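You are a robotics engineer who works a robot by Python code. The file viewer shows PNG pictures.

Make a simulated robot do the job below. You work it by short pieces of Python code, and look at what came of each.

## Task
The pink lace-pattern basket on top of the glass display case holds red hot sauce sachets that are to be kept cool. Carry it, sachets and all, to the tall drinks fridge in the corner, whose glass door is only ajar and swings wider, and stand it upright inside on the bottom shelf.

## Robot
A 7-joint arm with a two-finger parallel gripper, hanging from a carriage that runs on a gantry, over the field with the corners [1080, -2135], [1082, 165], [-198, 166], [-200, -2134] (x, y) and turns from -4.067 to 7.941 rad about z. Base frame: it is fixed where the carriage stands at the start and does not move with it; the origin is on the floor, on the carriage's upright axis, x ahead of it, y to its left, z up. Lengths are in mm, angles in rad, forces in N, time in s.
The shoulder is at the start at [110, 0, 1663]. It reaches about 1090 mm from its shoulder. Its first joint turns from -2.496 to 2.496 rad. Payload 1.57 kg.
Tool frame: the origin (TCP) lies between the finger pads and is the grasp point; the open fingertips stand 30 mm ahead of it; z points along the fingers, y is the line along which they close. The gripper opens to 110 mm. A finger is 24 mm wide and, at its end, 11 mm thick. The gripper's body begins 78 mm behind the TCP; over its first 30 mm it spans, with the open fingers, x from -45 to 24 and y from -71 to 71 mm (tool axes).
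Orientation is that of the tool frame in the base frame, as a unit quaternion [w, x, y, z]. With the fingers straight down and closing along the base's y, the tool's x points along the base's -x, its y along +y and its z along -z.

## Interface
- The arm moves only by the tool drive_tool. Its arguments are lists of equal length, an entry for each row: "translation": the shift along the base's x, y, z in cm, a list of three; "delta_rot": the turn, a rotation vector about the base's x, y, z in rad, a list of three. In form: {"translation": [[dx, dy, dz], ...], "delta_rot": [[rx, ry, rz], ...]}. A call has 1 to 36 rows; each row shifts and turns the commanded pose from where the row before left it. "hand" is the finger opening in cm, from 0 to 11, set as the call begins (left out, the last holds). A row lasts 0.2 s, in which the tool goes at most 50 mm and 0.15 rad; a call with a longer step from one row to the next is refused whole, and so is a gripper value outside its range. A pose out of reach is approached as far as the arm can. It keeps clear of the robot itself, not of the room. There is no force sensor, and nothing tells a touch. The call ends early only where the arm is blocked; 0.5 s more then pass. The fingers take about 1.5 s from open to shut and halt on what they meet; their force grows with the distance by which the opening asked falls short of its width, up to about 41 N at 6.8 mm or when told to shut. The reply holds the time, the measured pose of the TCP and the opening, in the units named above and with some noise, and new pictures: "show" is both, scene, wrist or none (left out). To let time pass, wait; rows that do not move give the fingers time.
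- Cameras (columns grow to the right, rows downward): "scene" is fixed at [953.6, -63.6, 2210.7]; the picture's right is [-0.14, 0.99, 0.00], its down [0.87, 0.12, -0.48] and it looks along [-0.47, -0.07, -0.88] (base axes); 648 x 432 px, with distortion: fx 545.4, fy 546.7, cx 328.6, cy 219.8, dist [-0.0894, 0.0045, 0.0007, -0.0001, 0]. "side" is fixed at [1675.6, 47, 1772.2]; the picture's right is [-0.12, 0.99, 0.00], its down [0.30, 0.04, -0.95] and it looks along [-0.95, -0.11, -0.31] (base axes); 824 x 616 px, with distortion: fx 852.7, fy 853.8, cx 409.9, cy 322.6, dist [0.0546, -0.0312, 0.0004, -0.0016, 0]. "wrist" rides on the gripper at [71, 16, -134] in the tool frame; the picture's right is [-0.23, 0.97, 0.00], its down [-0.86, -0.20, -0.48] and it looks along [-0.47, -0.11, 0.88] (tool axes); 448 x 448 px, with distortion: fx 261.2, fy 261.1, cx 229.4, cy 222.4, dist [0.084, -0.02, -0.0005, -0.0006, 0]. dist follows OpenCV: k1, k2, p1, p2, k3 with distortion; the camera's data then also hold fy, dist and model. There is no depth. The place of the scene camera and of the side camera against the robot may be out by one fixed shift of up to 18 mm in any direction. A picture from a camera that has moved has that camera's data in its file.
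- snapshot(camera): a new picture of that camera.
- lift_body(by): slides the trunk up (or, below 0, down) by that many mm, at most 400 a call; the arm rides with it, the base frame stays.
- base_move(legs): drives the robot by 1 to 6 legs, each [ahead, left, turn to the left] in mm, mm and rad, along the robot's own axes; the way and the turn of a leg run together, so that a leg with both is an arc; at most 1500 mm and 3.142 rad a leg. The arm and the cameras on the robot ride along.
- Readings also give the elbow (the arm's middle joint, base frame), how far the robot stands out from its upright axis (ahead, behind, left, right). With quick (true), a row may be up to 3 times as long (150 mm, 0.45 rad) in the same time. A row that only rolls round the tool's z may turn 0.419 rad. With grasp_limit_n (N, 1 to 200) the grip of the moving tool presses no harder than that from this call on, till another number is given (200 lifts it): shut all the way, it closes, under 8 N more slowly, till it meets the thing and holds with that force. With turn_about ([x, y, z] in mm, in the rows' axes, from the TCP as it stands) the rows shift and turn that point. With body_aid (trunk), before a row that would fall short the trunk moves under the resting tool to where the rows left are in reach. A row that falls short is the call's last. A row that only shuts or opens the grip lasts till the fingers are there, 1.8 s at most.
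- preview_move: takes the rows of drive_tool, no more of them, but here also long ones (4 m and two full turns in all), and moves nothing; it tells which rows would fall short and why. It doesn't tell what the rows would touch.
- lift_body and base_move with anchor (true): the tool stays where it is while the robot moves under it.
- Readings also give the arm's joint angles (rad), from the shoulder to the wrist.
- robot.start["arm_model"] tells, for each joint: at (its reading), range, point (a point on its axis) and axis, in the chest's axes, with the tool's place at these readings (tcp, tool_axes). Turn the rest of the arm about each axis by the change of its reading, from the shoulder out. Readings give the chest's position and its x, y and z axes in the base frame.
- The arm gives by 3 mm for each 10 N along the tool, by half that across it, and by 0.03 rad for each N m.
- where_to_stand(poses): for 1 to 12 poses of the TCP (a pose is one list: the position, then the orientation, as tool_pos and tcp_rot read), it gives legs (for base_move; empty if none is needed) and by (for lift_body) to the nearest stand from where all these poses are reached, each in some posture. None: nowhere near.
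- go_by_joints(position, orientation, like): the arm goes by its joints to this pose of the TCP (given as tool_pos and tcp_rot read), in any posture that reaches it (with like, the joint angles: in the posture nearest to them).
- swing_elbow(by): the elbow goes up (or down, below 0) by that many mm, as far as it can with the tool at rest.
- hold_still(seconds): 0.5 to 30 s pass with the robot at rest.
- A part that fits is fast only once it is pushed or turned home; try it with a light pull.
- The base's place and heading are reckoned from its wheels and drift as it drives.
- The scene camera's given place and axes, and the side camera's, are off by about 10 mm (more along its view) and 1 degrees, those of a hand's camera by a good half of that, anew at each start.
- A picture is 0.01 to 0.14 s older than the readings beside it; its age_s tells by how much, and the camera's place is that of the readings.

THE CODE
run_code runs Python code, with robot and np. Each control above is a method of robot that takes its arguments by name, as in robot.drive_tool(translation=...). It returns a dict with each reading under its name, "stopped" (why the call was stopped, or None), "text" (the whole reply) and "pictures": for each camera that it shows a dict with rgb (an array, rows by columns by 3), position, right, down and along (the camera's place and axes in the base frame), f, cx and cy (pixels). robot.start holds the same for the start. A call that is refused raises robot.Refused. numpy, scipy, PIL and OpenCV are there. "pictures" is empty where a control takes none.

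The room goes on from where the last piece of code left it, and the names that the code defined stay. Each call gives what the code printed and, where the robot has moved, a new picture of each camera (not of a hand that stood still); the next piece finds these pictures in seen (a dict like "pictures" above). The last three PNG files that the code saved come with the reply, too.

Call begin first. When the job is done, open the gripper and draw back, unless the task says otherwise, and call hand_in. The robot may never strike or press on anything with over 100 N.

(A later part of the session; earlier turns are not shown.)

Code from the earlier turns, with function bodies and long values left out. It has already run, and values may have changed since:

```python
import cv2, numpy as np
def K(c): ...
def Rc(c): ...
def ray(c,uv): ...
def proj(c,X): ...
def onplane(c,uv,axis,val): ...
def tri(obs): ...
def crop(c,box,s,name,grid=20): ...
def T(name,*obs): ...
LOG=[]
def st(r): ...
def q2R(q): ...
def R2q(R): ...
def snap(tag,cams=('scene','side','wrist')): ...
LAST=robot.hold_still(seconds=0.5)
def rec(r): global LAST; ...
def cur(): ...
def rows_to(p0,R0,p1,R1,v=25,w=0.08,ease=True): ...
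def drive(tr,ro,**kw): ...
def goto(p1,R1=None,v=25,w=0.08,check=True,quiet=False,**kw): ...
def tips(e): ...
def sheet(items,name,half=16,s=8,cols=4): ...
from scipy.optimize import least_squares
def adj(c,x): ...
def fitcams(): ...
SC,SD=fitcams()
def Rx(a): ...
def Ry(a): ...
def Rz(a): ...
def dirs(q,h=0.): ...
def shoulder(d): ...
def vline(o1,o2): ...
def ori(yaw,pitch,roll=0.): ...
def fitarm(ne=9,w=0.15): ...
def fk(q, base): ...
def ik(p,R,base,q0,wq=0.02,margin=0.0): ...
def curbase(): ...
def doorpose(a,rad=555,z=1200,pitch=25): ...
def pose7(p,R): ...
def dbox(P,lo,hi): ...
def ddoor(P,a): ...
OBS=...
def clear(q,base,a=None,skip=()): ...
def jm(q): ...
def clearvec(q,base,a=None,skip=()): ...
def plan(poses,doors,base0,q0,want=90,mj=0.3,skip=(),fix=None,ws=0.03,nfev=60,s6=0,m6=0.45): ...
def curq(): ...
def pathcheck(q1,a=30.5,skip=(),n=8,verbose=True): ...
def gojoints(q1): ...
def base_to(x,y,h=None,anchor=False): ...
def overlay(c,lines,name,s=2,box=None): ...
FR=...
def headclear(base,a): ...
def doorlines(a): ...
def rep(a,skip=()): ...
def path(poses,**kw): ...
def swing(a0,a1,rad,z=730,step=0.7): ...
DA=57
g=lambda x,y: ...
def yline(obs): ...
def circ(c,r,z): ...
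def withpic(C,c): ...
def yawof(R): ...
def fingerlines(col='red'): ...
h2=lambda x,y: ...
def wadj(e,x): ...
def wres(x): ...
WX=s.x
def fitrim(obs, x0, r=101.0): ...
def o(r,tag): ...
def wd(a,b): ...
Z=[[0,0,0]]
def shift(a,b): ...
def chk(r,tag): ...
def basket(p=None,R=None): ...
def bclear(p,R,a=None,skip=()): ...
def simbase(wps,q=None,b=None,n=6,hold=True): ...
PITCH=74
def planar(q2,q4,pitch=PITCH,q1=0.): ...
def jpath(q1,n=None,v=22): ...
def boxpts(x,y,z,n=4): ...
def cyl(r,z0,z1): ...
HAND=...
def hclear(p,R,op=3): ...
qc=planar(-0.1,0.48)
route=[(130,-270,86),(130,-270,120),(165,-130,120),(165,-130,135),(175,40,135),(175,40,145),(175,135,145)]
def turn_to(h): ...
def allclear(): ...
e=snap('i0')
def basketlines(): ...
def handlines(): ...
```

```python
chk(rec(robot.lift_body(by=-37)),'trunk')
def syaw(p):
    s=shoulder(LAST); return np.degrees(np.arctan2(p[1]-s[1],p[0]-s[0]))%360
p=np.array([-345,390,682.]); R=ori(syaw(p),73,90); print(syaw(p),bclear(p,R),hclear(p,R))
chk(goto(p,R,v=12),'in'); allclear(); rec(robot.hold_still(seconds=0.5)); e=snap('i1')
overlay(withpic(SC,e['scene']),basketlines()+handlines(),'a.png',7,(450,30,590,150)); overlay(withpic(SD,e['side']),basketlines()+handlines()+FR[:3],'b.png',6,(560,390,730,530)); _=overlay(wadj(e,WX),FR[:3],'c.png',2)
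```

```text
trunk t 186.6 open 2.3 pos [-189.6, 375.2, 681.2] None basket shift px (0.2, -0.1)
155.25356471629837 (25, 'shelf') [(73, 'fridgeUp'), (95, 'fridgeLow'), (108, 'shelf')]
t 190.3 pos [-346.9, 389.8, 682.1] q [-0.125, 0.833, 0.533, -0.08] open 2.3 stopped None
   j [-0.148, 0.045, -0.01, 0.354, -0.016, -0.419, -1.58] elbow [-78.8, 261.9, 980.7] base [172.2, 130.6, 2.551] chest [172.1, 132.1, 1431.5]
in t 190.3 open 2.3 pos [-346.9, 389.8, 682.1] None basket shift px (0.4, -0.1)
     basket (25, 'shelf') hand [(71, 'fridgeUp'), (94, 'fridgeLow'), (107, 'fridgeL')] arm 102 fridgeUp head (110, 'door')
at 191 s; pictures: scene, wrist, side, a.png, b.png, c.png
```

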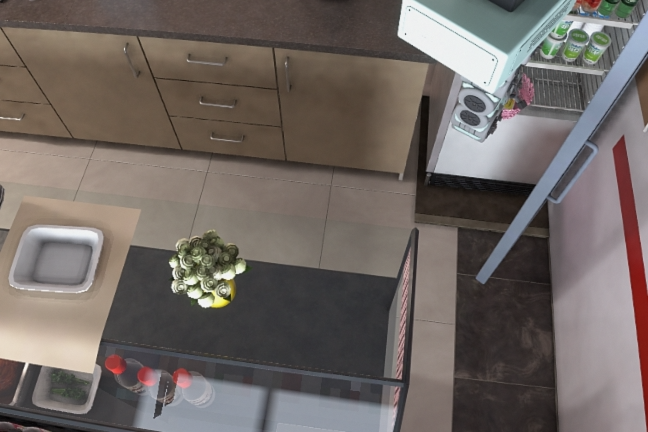

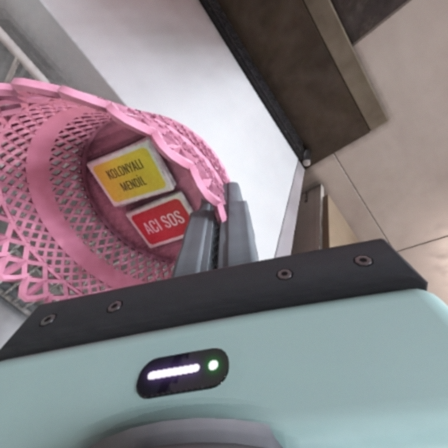

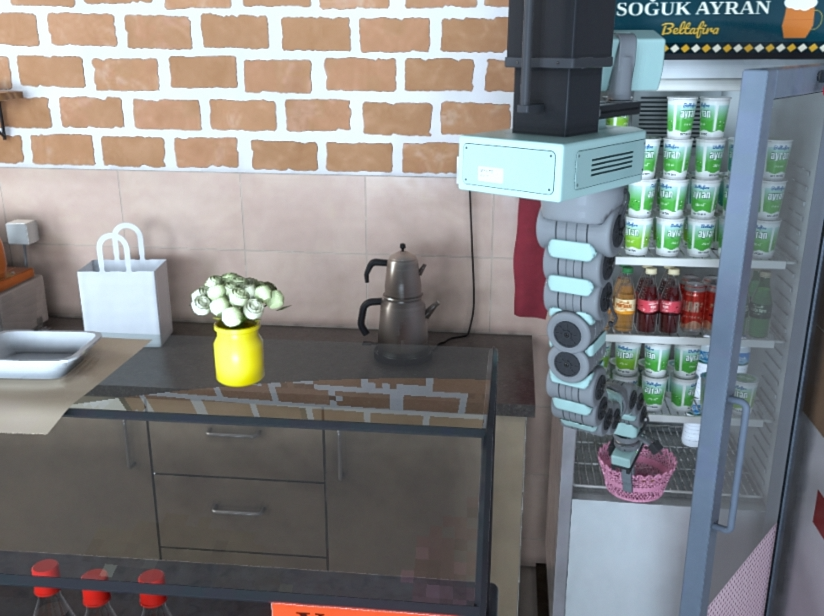

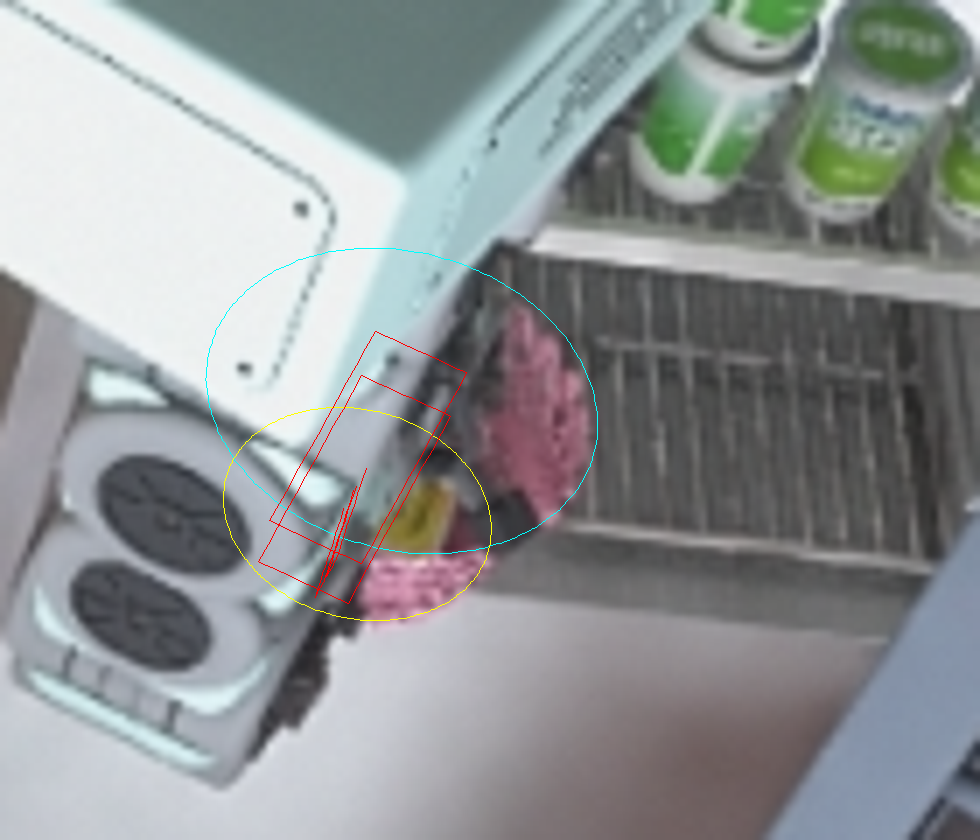

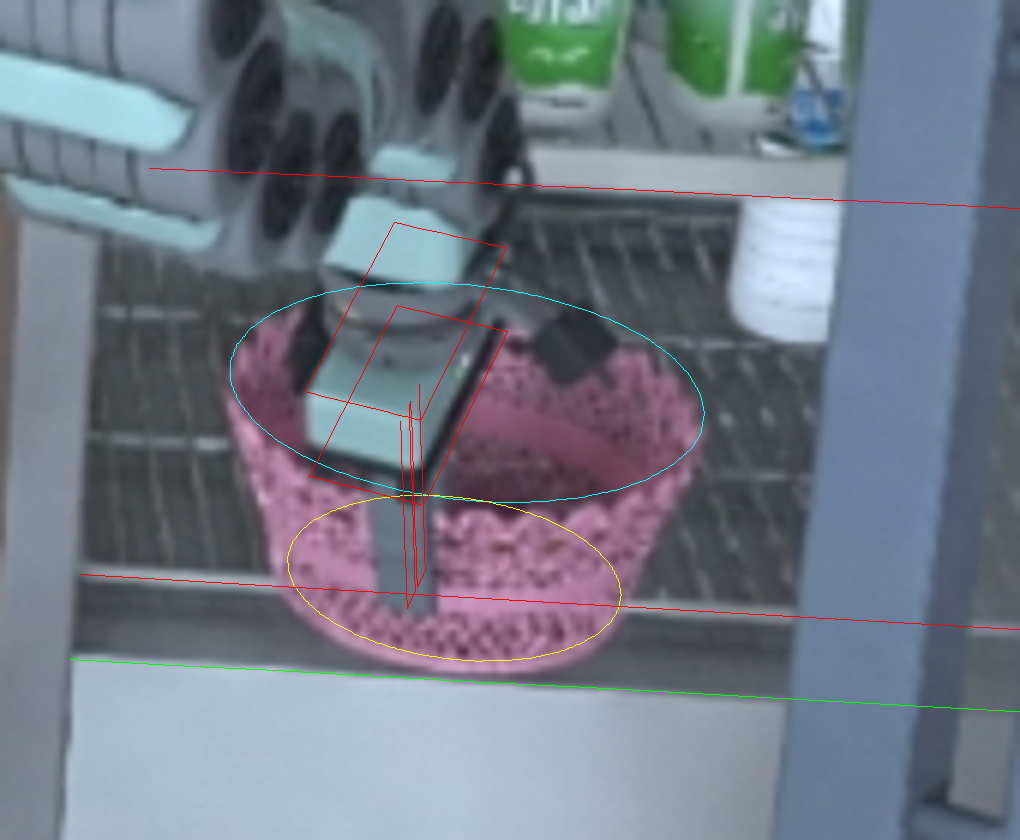

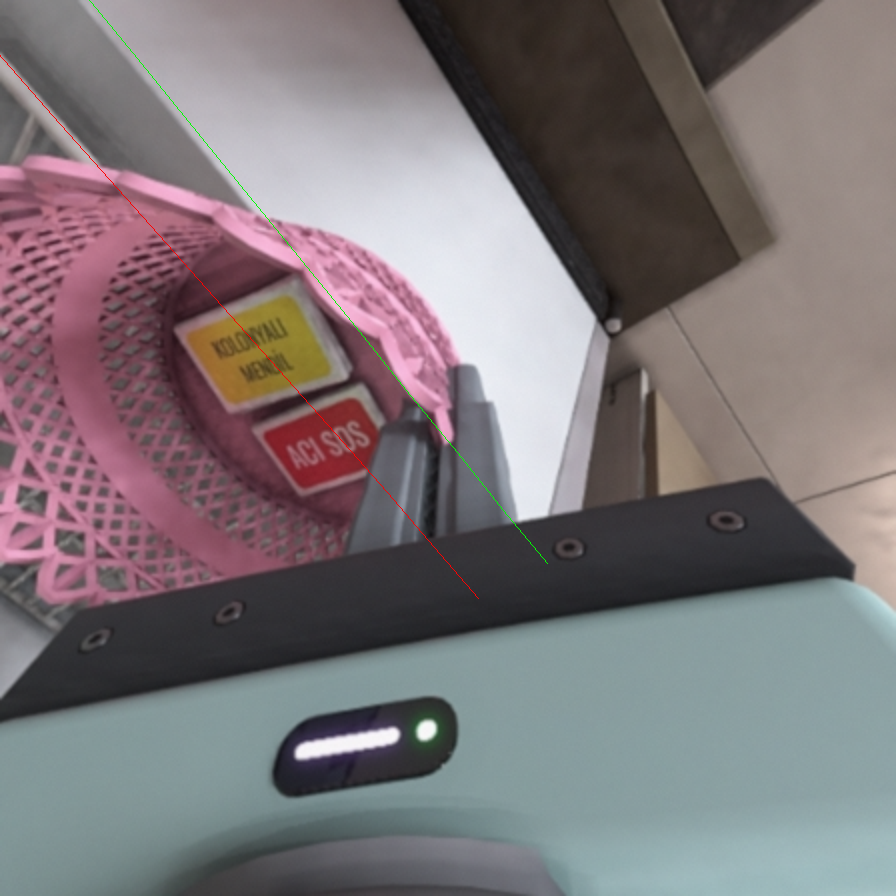

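```python
p=np.array([-412,390,673.]); R=ori(syaw(p)+3,72.5,90); print(syaw(p),bclear(p,R),hclear(p,R),basket(p,R)[0])
chk(goto(p,R,v=7),'in'); allclear(); rec(robot.hold_still(seconds=0.5)); e=snap('i2')
overlay(withpic(SD,e['side']),basketlines()+handlines()+FR[:3],'b.png',6,(560,390,730,530)); _=overlay(wadj(e,WX),FR[:3],'c.png',2)
```

```text
158.27740349376174 (15, 'shelf') [(13, 'fridgeUp'), (59, 'shelf'), (64, 'fridgeLow')] [-496.3  410.3  705.1]
t 193.8 pos [-409.6, 390.5, 673.6] q [-0.122, 0.804, 0.575, -0.091] open 2.3 stopped None
   j [-0.182, 0.12, -0.01, 0.264, 0.01, -0.37, -1.651] elbow [-139.3, 286.1, 998.4] base [172.2, 130.6, 2.551] chest [172.2, 132.1, 1431.5]
in t 193.8 open 2.3 pos [-409.6, 390.5, 673.6] None basket shift px (0.9, -0.1)
     basket (16, 'shelf') hand [(16, 'fridgeUp'), (60, 'shelf'), (66, 'fridgeLow')] arm 40 fridgeUp head (110, 'door')
at 194 s; pictures: scene, wrist, side, b.png, c.png
```

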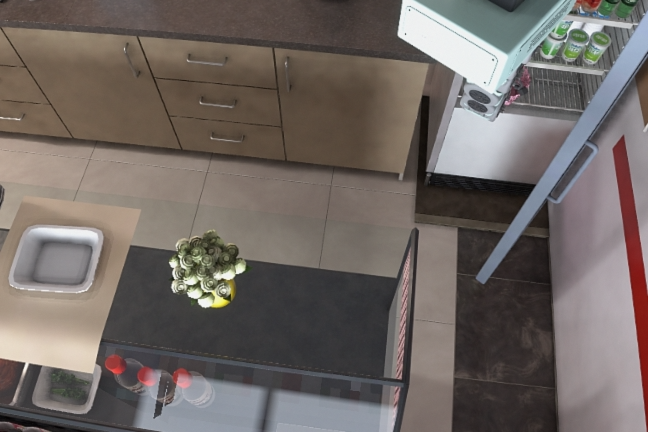

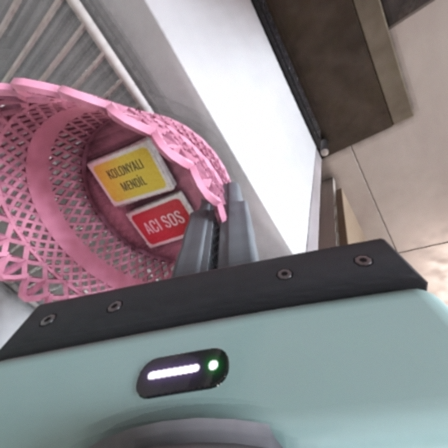

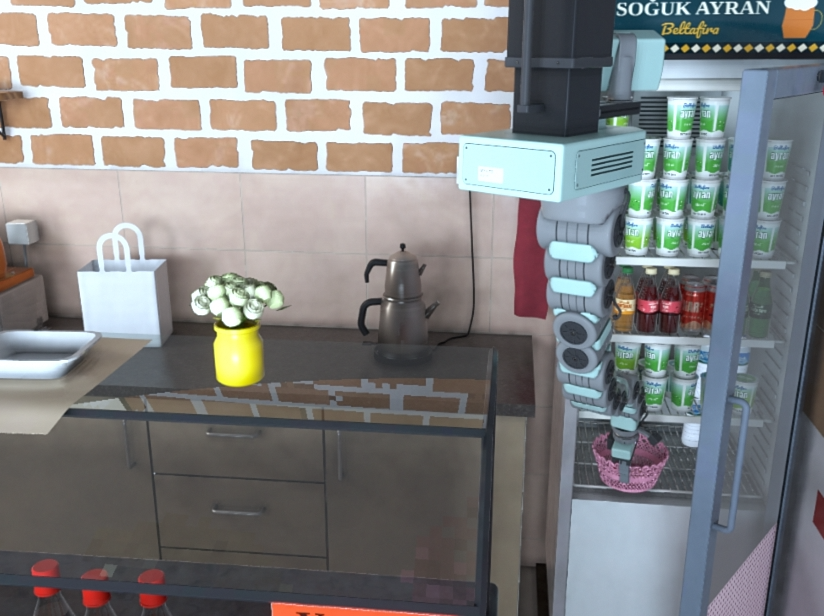

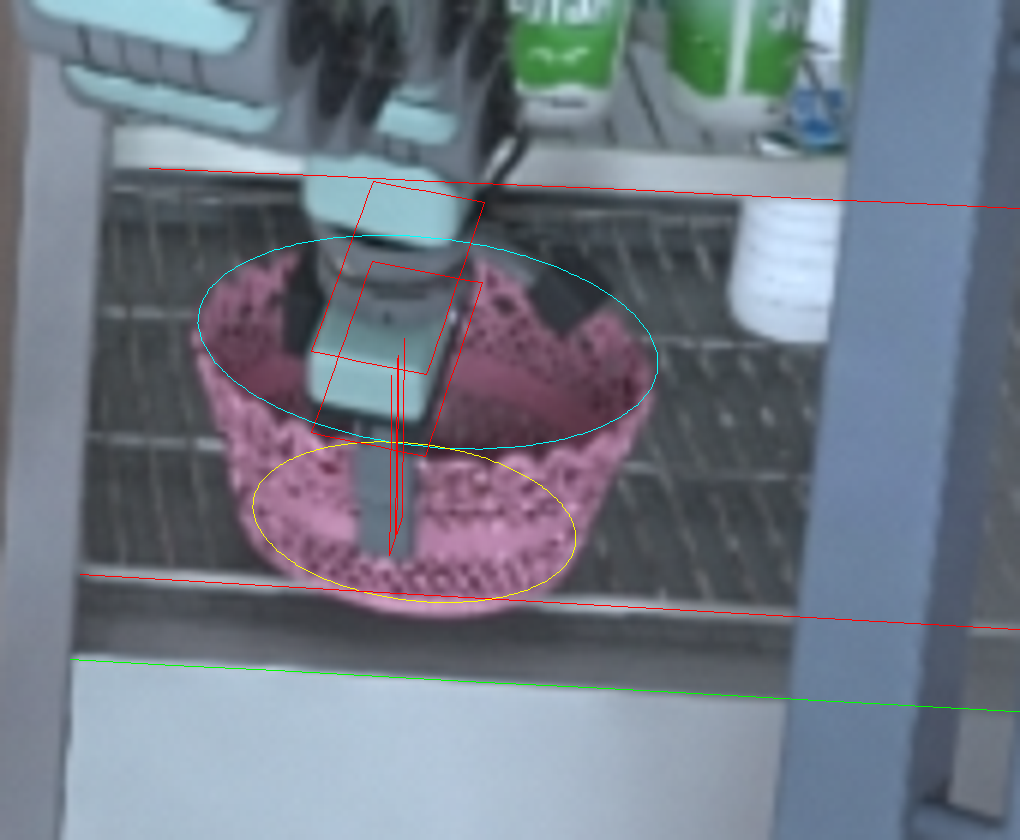

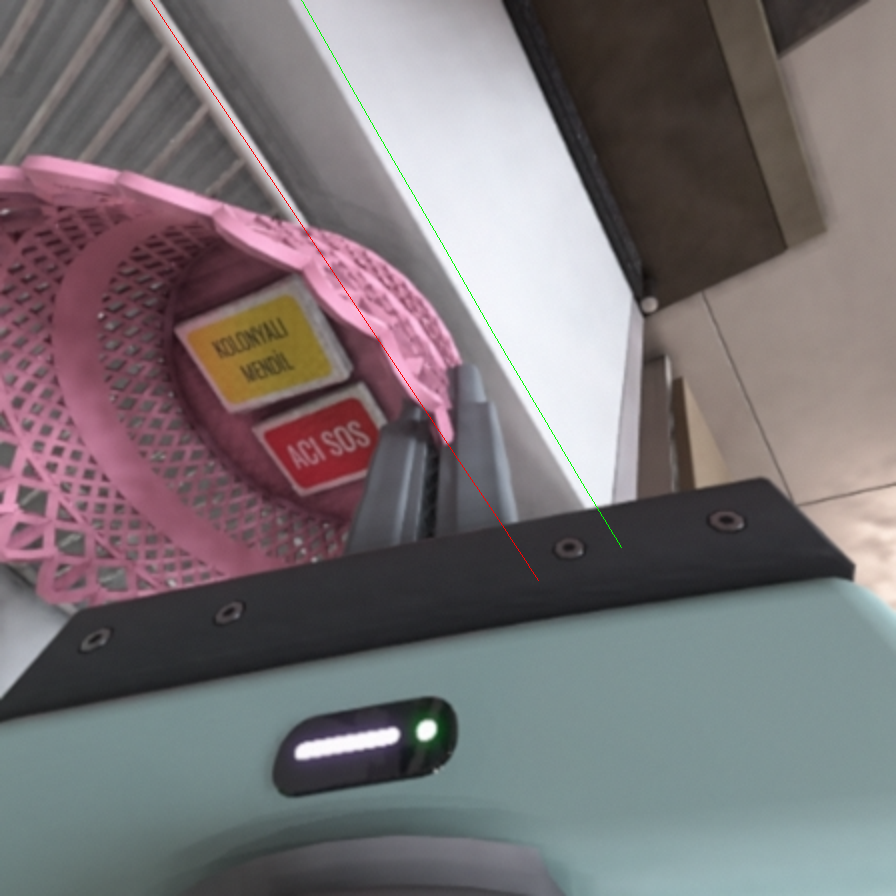

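```python
def shift(a,b):
    f=lambda e:cv2.cvtColor(e['wrist']['rgb'][150:246,90:186],cv2.COLOR_RGB2GRAY).astype(np.float32)
    (dx,dy),_=cv2.phaseCorrelate(f(a),f(b),cv2.createHanningWindow((96,96),cv2.CV_32F)); return round(dx,1),round(dy,1)
ref=LOG[-1]
p=np.array([-418,391,667.]); R=ori(161.5,73.5,90); print(bclear(p,R),hclear(p,R),basket(p,R)[0])
chk(goto(p,R,v=4,quiet=True),'in')
for i in range(4):
    r=drive([[0,0,-0.2],[0,0,0]],Z*2); chk(r,'down'); print('    ',r['tcp_rot'])
allclear(); e=snap('i3')
overlay(withpic(SD,e['side']),FR[:3],'b.png',6,(560,390,730,530)); _=overlay(wadj(e,WX),FR[:3],'c.png',2)
```

```text
(8, 'shelf') [(8, 'fridgeUp'), (51, 'shelf'), (58, 'fridgeLow')] [-502.9  411.2  697.6]
in t 195.9 open 2.3 pos [-419.0, 389.5, 667.0] None basket shift px (0.1, 0.1)
down t 196.5 open 2.3 pos [-418.9, 392.6, 665.2] None basket shift px (0.0, 0.0)
     [-0.117, 0.802, 0.58, -0.082]
down t 197.0 open 2.3 pos [-418.8, 392.8, 664.8] None basket shift px (-0.1, -0.1)
     [-0.116, 0.802, 0.58, -0.086]
down t 197.5 open 2.3 pos [-418.5, 391.6, 664.8] None basket shift px (-0.1, 0.1)
     [-0.117, 0.802, 0.58, -0.089]
down t 198.0 open 2.3 pos [-418.5, 391.6, 664.6] None basket shift px (-0.1, 0.1)
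     [-0.118, 0.801, 0.579, -0.09]
     basket (6, 'shelf') hand [(10, 'fridgeUp'), (49, 'shelf'), (56, 'fridgeLow')] arm 30 fridgeUp head (110, 'door')
at 198 s; pictures: scene, wrist, side, b.png, c.png
```

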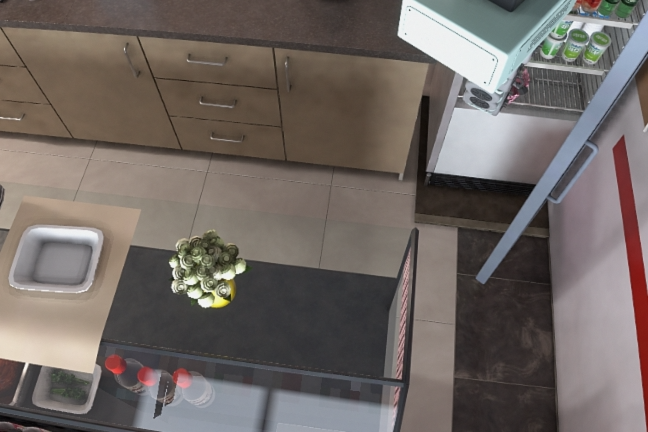

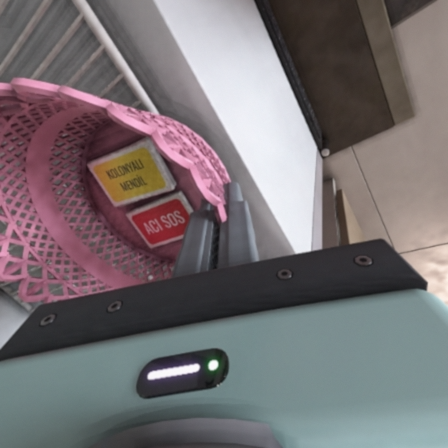

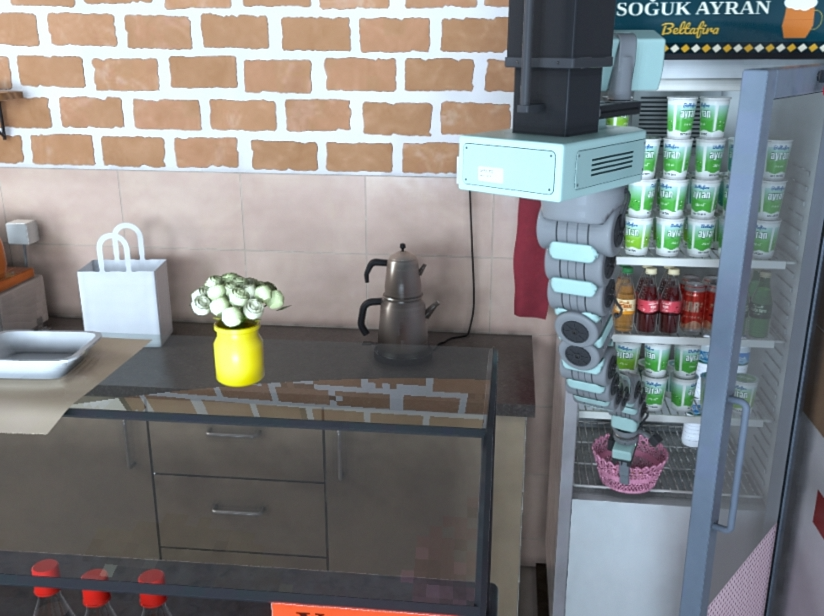

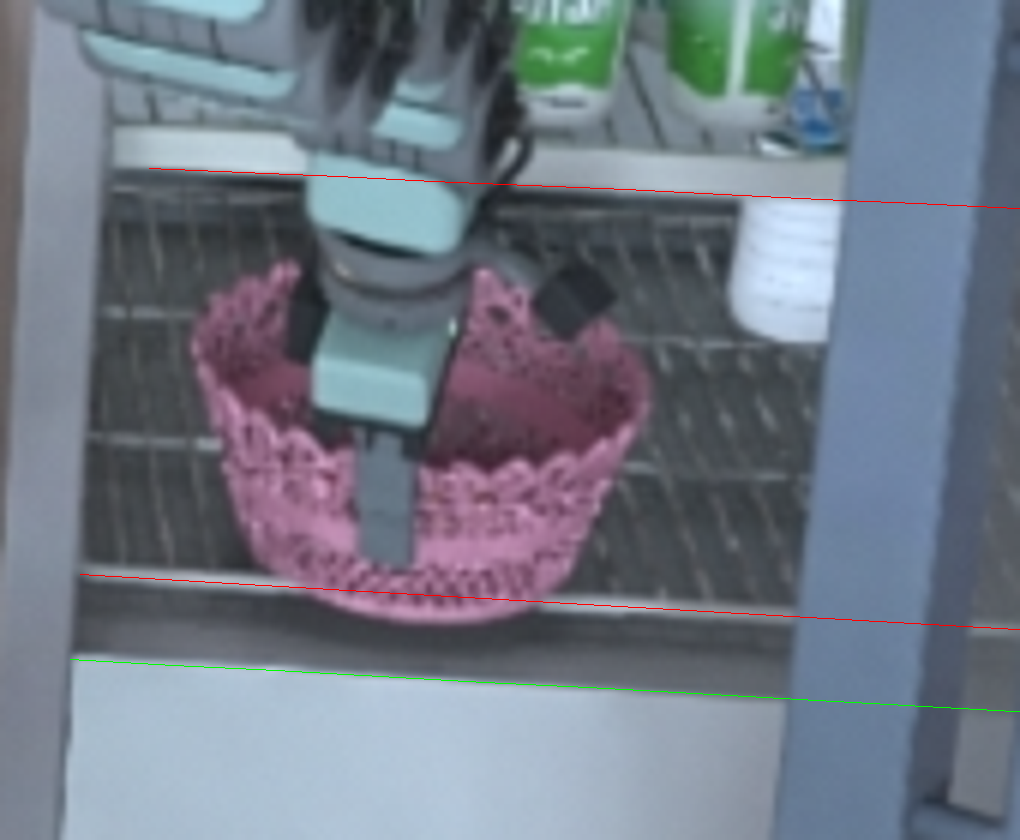

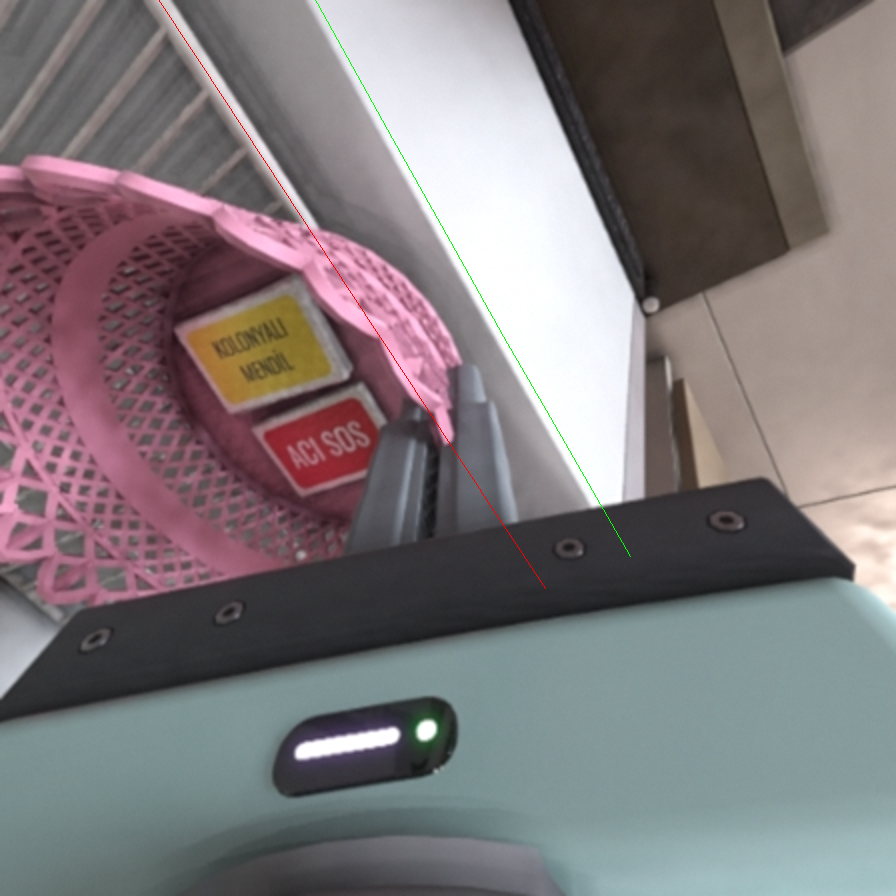

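```python
chk(drive([[0,0,0.2],[0,0,0.2],[0,0,0]],Z*3),'ease')
chk(drive(Z,Z,hand=1.2),'loosen')
chk(drive(Z,Z,hand=3.8),'open'); chk(rec(robot.hold_still(seconds=1)),'hold')
p0,R0=cur(); out=-np.array([np.cos(np.radians(161.5)),np.sin(np.radians(161.5)),0])
for k,oo in ((0,8),(20,8),(45,8),(72,8)):
    p=p0-R0.apply([0,0,k])+oo*out; print(k,p,hclear(p,R0,38))
e=snap('i4'); _=overlay(withpic(SD,e['side']),FR[:3],'b.png',6,(560,390,730,530))
```

```text
ease t 198.7 open 2.3 pos [-419.2, 391.4, 666.5] None basket shift px (-0.1, 0.1)
loosen t 199.5 open 12.4 pos [-418.9, 389.7, 664.2] None basket shift px (-2.3, -0.1)
open t 200.5 open 38.4 pos [-418.7, 389.6, 664.1] None basket shift px (-2.1, 0.1)
hold t 201.5 open 38.4 pos [-418.7, 389.7, 664.2] None basket shift px (-2.0, 0.0)
0 [-411.1  387.2  664.2] [(15, 'fridgeUp'), (50, 'shelf'), (56, 'fridgeLow')]
20 [-405.8  385.4  683.4] [(14, 'fridgeUp'), (70, 'shelf'), (76, 'fridgeLow')]
45 [-399.2  383.1  707.4] [(14, 'fridgeUp'), (81, 'fridgeL'), (95, 'shelf')]
72 [-392.   380.7  733.3] [(21, 'fridgeUp'), (81, 'fridgeL'), (122, 'shelf')]
at 202 s; pictures: scene, wrist, side, b.png
```

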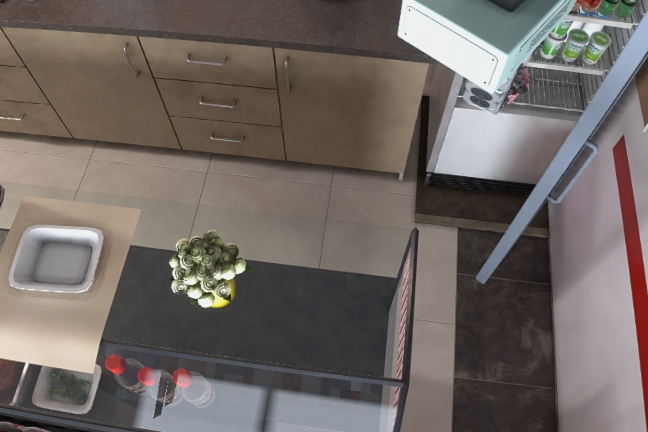

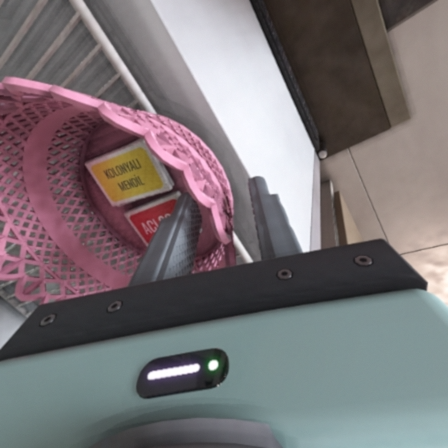

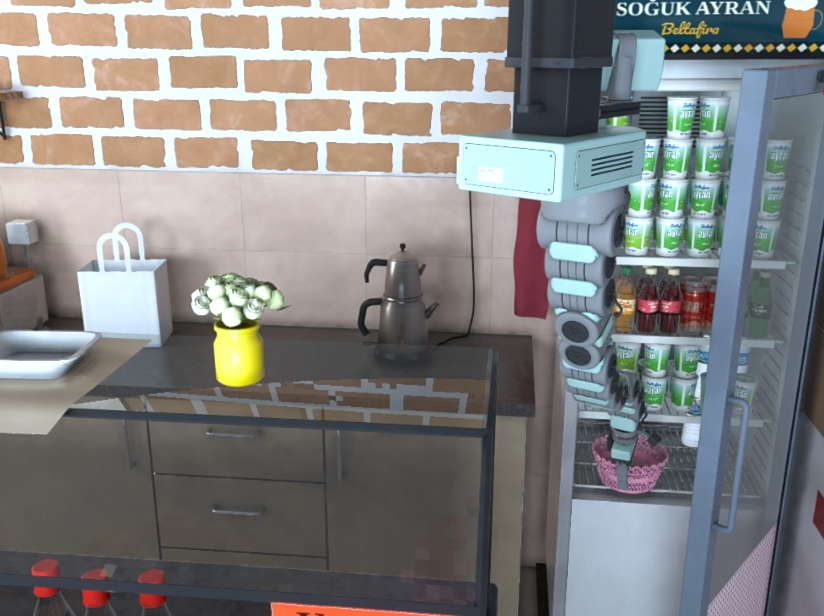

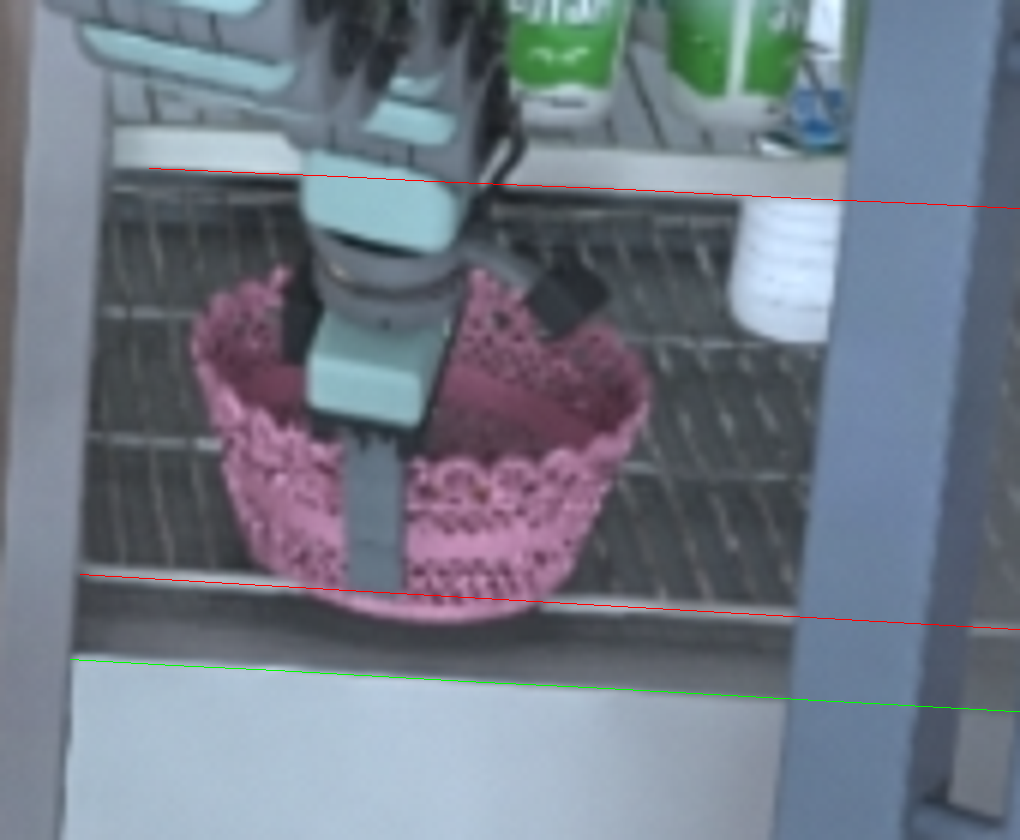

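```python
P=[(p0-R0.apply([0,0,k])+oo*out,R0) for k,oo in ((0,3),(3,6),(8,6),(15,6),(23,6),(31,7),(39,7),(47,8),(55,8),(63,9),(71,9),(77,10),(80,10))]
path(P); allclear(); e=snap('i5')
p,R=cur(); goto(p+60*out+[0,0,5],R,v=10); allclear(); e=snap('i6')
overlay(withpic(SD,e['side']),FR[:3],'b.png',6,(560,390,730,530)); _=overlay(wadj(e,WX),FR[:3],'c.png',2)
```

```text
t 204.5 pos [-387.9, 382.1, 740.6] q [-0.115, 0.803, 0.579, -0.082] open 38.4 stopped None
   j [-0.173, 0.072, -0.026, 0.384, -0.024, -0.489, -1.67] elbow [-116.3, 268.4, 1006.3] base [172.2, 130.6, 2.551] chest [172.2, 132.2, 1431.2]
     basket (27, 'fridgeUp') hand [(25, 'fridgeUp'), (84, 'fridgeL'), (130, 'shelf')] arm 58 fridgeUp head (110, 'door')
t 206.8 pos [-332.1, 360.7, 745.7] q [-0.115, 0.803, 0.579, -0.082] open 38.4 stopped None
   j [-0.178, 0.007, -0.019, 0.456, -0.01, -0.52, -1.672] elbow [-61.5, 249.9, 997.6] base [172.2, 130.6, 2.551] chest [172.2, 132.1, 1431.2]
     basket (22, 'fridgeUp') hand [(81, 'fridgeUp'), (98, 'fridgeL'), (157, 'fridgeLow')] arm 108 fridgeL head (110, 'door')
at 207 s; pictures: scene, wrist, side, b.png, c.png
```

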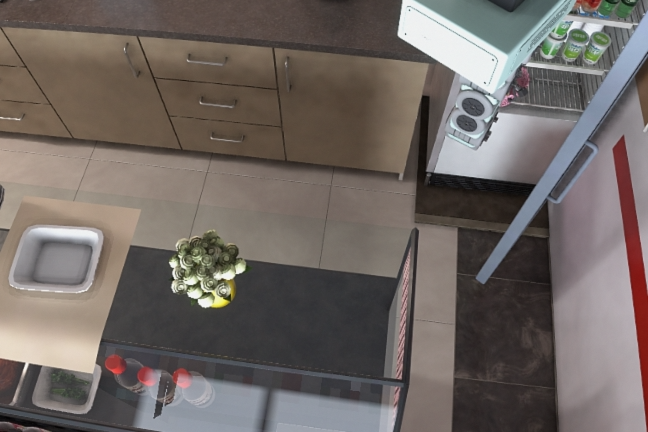

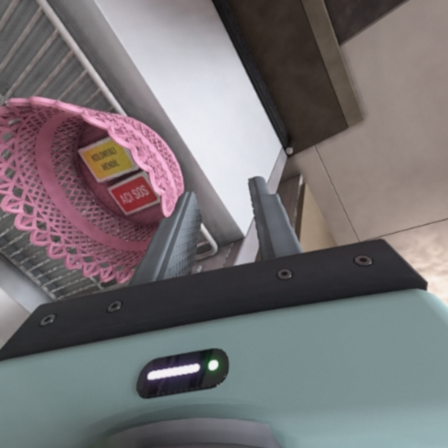

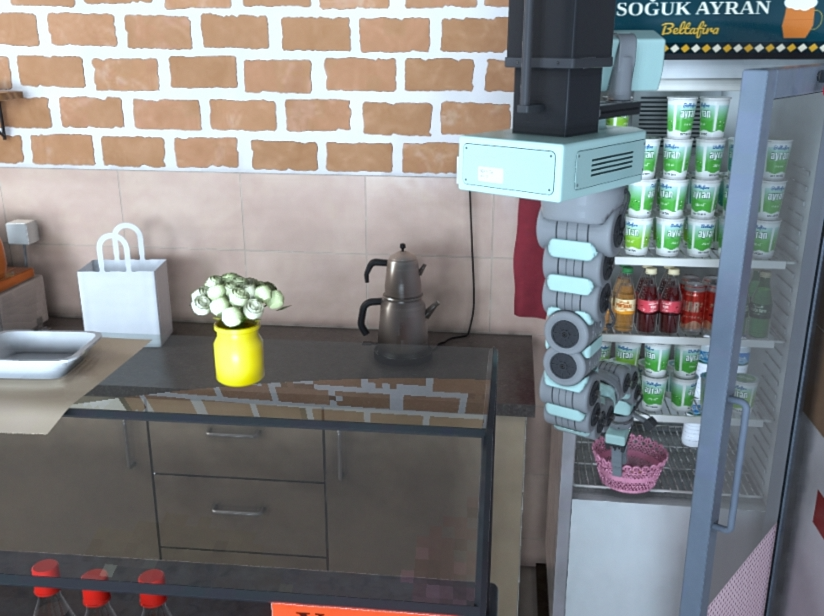

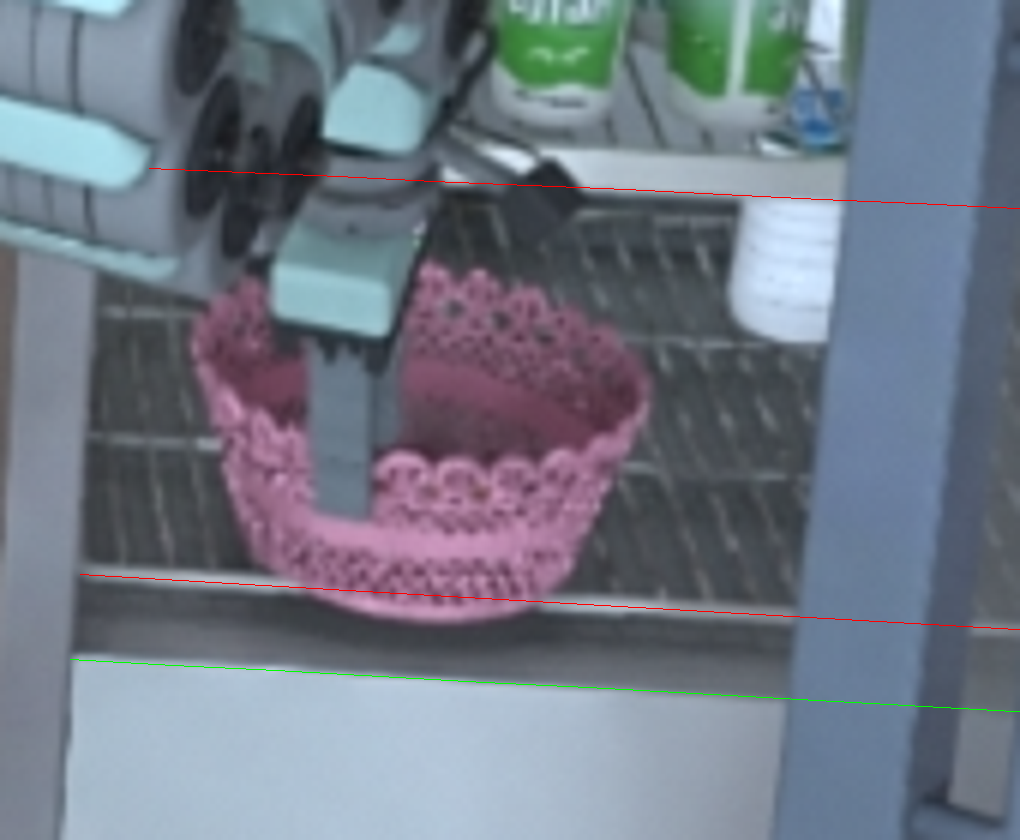

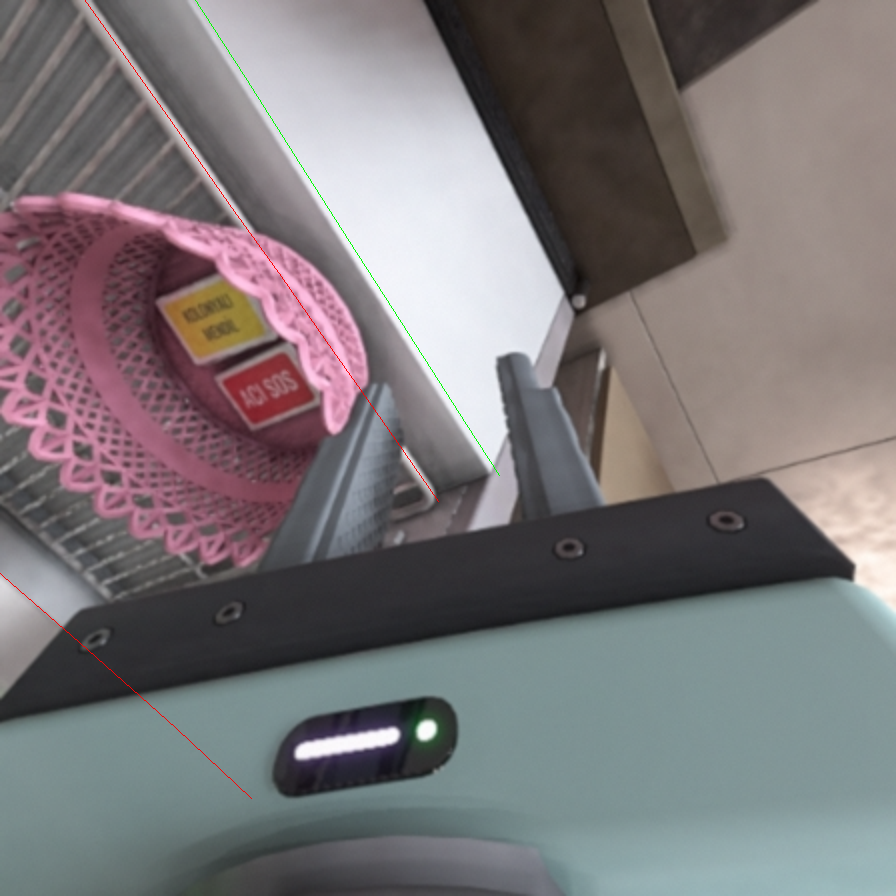

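```python
W=wadj(LOG[-1],WX)
rp=[h2(*t) for t in [(3,418),(32,452),(62,485),(97,514),(133,539),(170,553),(207,564),(243,566),(330,432),(20,200),(65,194),(112,203)]]
for z in (688,694,700):
    Pp=np.array([onplane(W,uv,2,z) for uv in rp])
    s=least_squares(lambda x:np.hypot(Pp[:,0]-x[0],Pp[:,1]-x[1])-x[2],[-500,410,100]); print(z,s.x,np.abs(s.fun).max().round(1))
    if z==694: C0=s.x[:2].copy()
OBS['shelf']=([-1100,205,0],[-462,810,600])
YP=163; fw=np.array([np.cos(np.radians(YP)),np.sin(np.radians(YP)),0]); RP=ori(YP,45,90)
def pushp(d): return np.array([C0[0],C0[1],645.])-d*fw
b=curbase(); b[3]-=70; q=curq()
for d in (150,111,60,11):
    q,ep,er=ik(pushp(d),RP,b,q); print(d,pushp(d),np.round(q,2).tolist(),hclear(pushp(d),RP),clear(q,b,DA),headclear(b,DA))
```

```text
688 [-513.4  412.   103.7] 2.7
694 [-505.   412.   100.4] 2.7
700 [-496.7  411.9   97.1] 2.6
150 [-361.6  368.1  645. ] [-0.16, -0.05, 0.01, 0.39, 0.17, -0.21, -1.8] [(58, 'fridgeLow'), (75, 'shelf'), (102, 'fridgeL')] (142.14812590938703, 'fridgeL') (110, 'door')
111 [-398.9  379.5  645. ] [-0.17, -0.01, -0.0, 0.36, 0.15, -0.21, -1.79] [(38, 'fridgeLow'), (45, 'shelf'), (83, 'fridgeL')] (114.18917075936966, 'fridgeL') (110, 'door')
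60 [-447.7  394.4  645. ] [-0.17, 0.05, -0.01, 0.3, 0.13, -0.19, -1.78] [(13, 'shelf'), (37, 'fridgeLow'), (49, 'fridgeUp')] (76.78040408617316, 'fridgeUp') (110, 'door')
11 [-494.5  408.8  645. ] [-0.18, 0.11, -0.01, 0.24, 0.13, -0.16, -1.78] [(13, 'shelf'), (26, 'fridgeUp'), (37, 'fridgeLow')] (32.144477889393244, 'fridgeUp') (110, 'door')
at 207 s; pictures: none, as the robot has not moved
```

```python
p,R=cur(); goto(p+25*out,R,v=10,hand=0.0)
st(rec(robot.lift_body(by=-70)))
goto(pushp(160)+[0,0,10],RP,v=10,w=0.05); goto(pushp(135),RP,v=8); 
def ac(): p,R=cur(); print('     hand',hclear(p,R,LAST['opening']),'arm %d %s'%clear(curq(),curbase(),DA))
ac(); e=snap('j0')
goto(pushp(71),RP,v=4); ac(); e=snap('j1')
overlay(wadj(LOG[-2],WX),FR[:3],'a.png',2);overlay(withpic(SD,e['side']),FR[:3],'b.png',6,(560,390,730,530)); _=overlay(wadj(e,WX),FR[:3]+[(circ(C0+40*fw[:2],101,694),'cyan'),(circ(C0+40*fw[:2],73,600),'yellow')],'c.png',2)
```

```text
t 208.4 pos [-308.4, 354.0, 745.8] q [-0.115, 0.803, 0.579, -0.082] open 0.0 stopped None
   j [-0.176, -0.021, -0.014, 0.48, -0.002, -0.525, -1.676] elbow [-37.4, 239.3, 992.0] base [172.2, 130.6, 2.551] chest [172.1, 132.2, 1431.2]
t 209.8 pos [-309.4, 353.2, 675.9] q [-0.115, 0.803, 0.579, -0.082] open 0.0 stopped None
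   j [-0.169, -0.019, -0.023, 0.478, -0.016, -0.524, -1.686] elbow [-40.5, 237.3, 923.4] base [172.2, 130.6, 2.551] chest [171.0, 132.2, 1361.7]
t 212.8 pos [-351.2, 365.0, 654.0] q [-0.309, 0.742, 0.551, -0.225] open 0.0 stopped None
   j [-0.173, -0.061, 0.012, 0.407, 0.155, -0.222, -1.765] elbow [27.9, 223.9, 892.2] base [172.2, 130.6, 2.551] chest [171.0, 132.2, 1361.7]
t 214.6 pos [-376.8, 372.0, 646.3] q [-0.309, 0.742, 0.549, -0.229] open 0.0 stopped None
   j [-0.155, -0.033, -0.002, 0.377, 0.162, -0.211, -1.805] elbow [-0.0, 230.7, 887.7] base [172.2, 130.6, 2.551] chest [172.5, 132.7, 1361.6]
     hand [(49, 'fridgeLow'), (63, 'shelf'), (93, 'fridgeL')] arm 131 fridgeL
t 218.7 pos [-435.4, 391.3, 642.8] q [-0.308, 0.743, 0.549, -0.228] open 0.0 stopped None
   j [-0.173, 0.035, -0.003, 0.314, 0.15, -0.194, -1.787] elbow [-55.6, 254.1, 896.6] base [172.2, 130.6, 2.551] chest [172.5, 132.7, 1361.6]
     hand [(17, 'shelf'), (36, 'fridgeLow'), (60, 'fridgeUp')] arm 88 fridgeUp
at 219 s; pictures: scene, wrist, side, a.png, b.png, c.png
```

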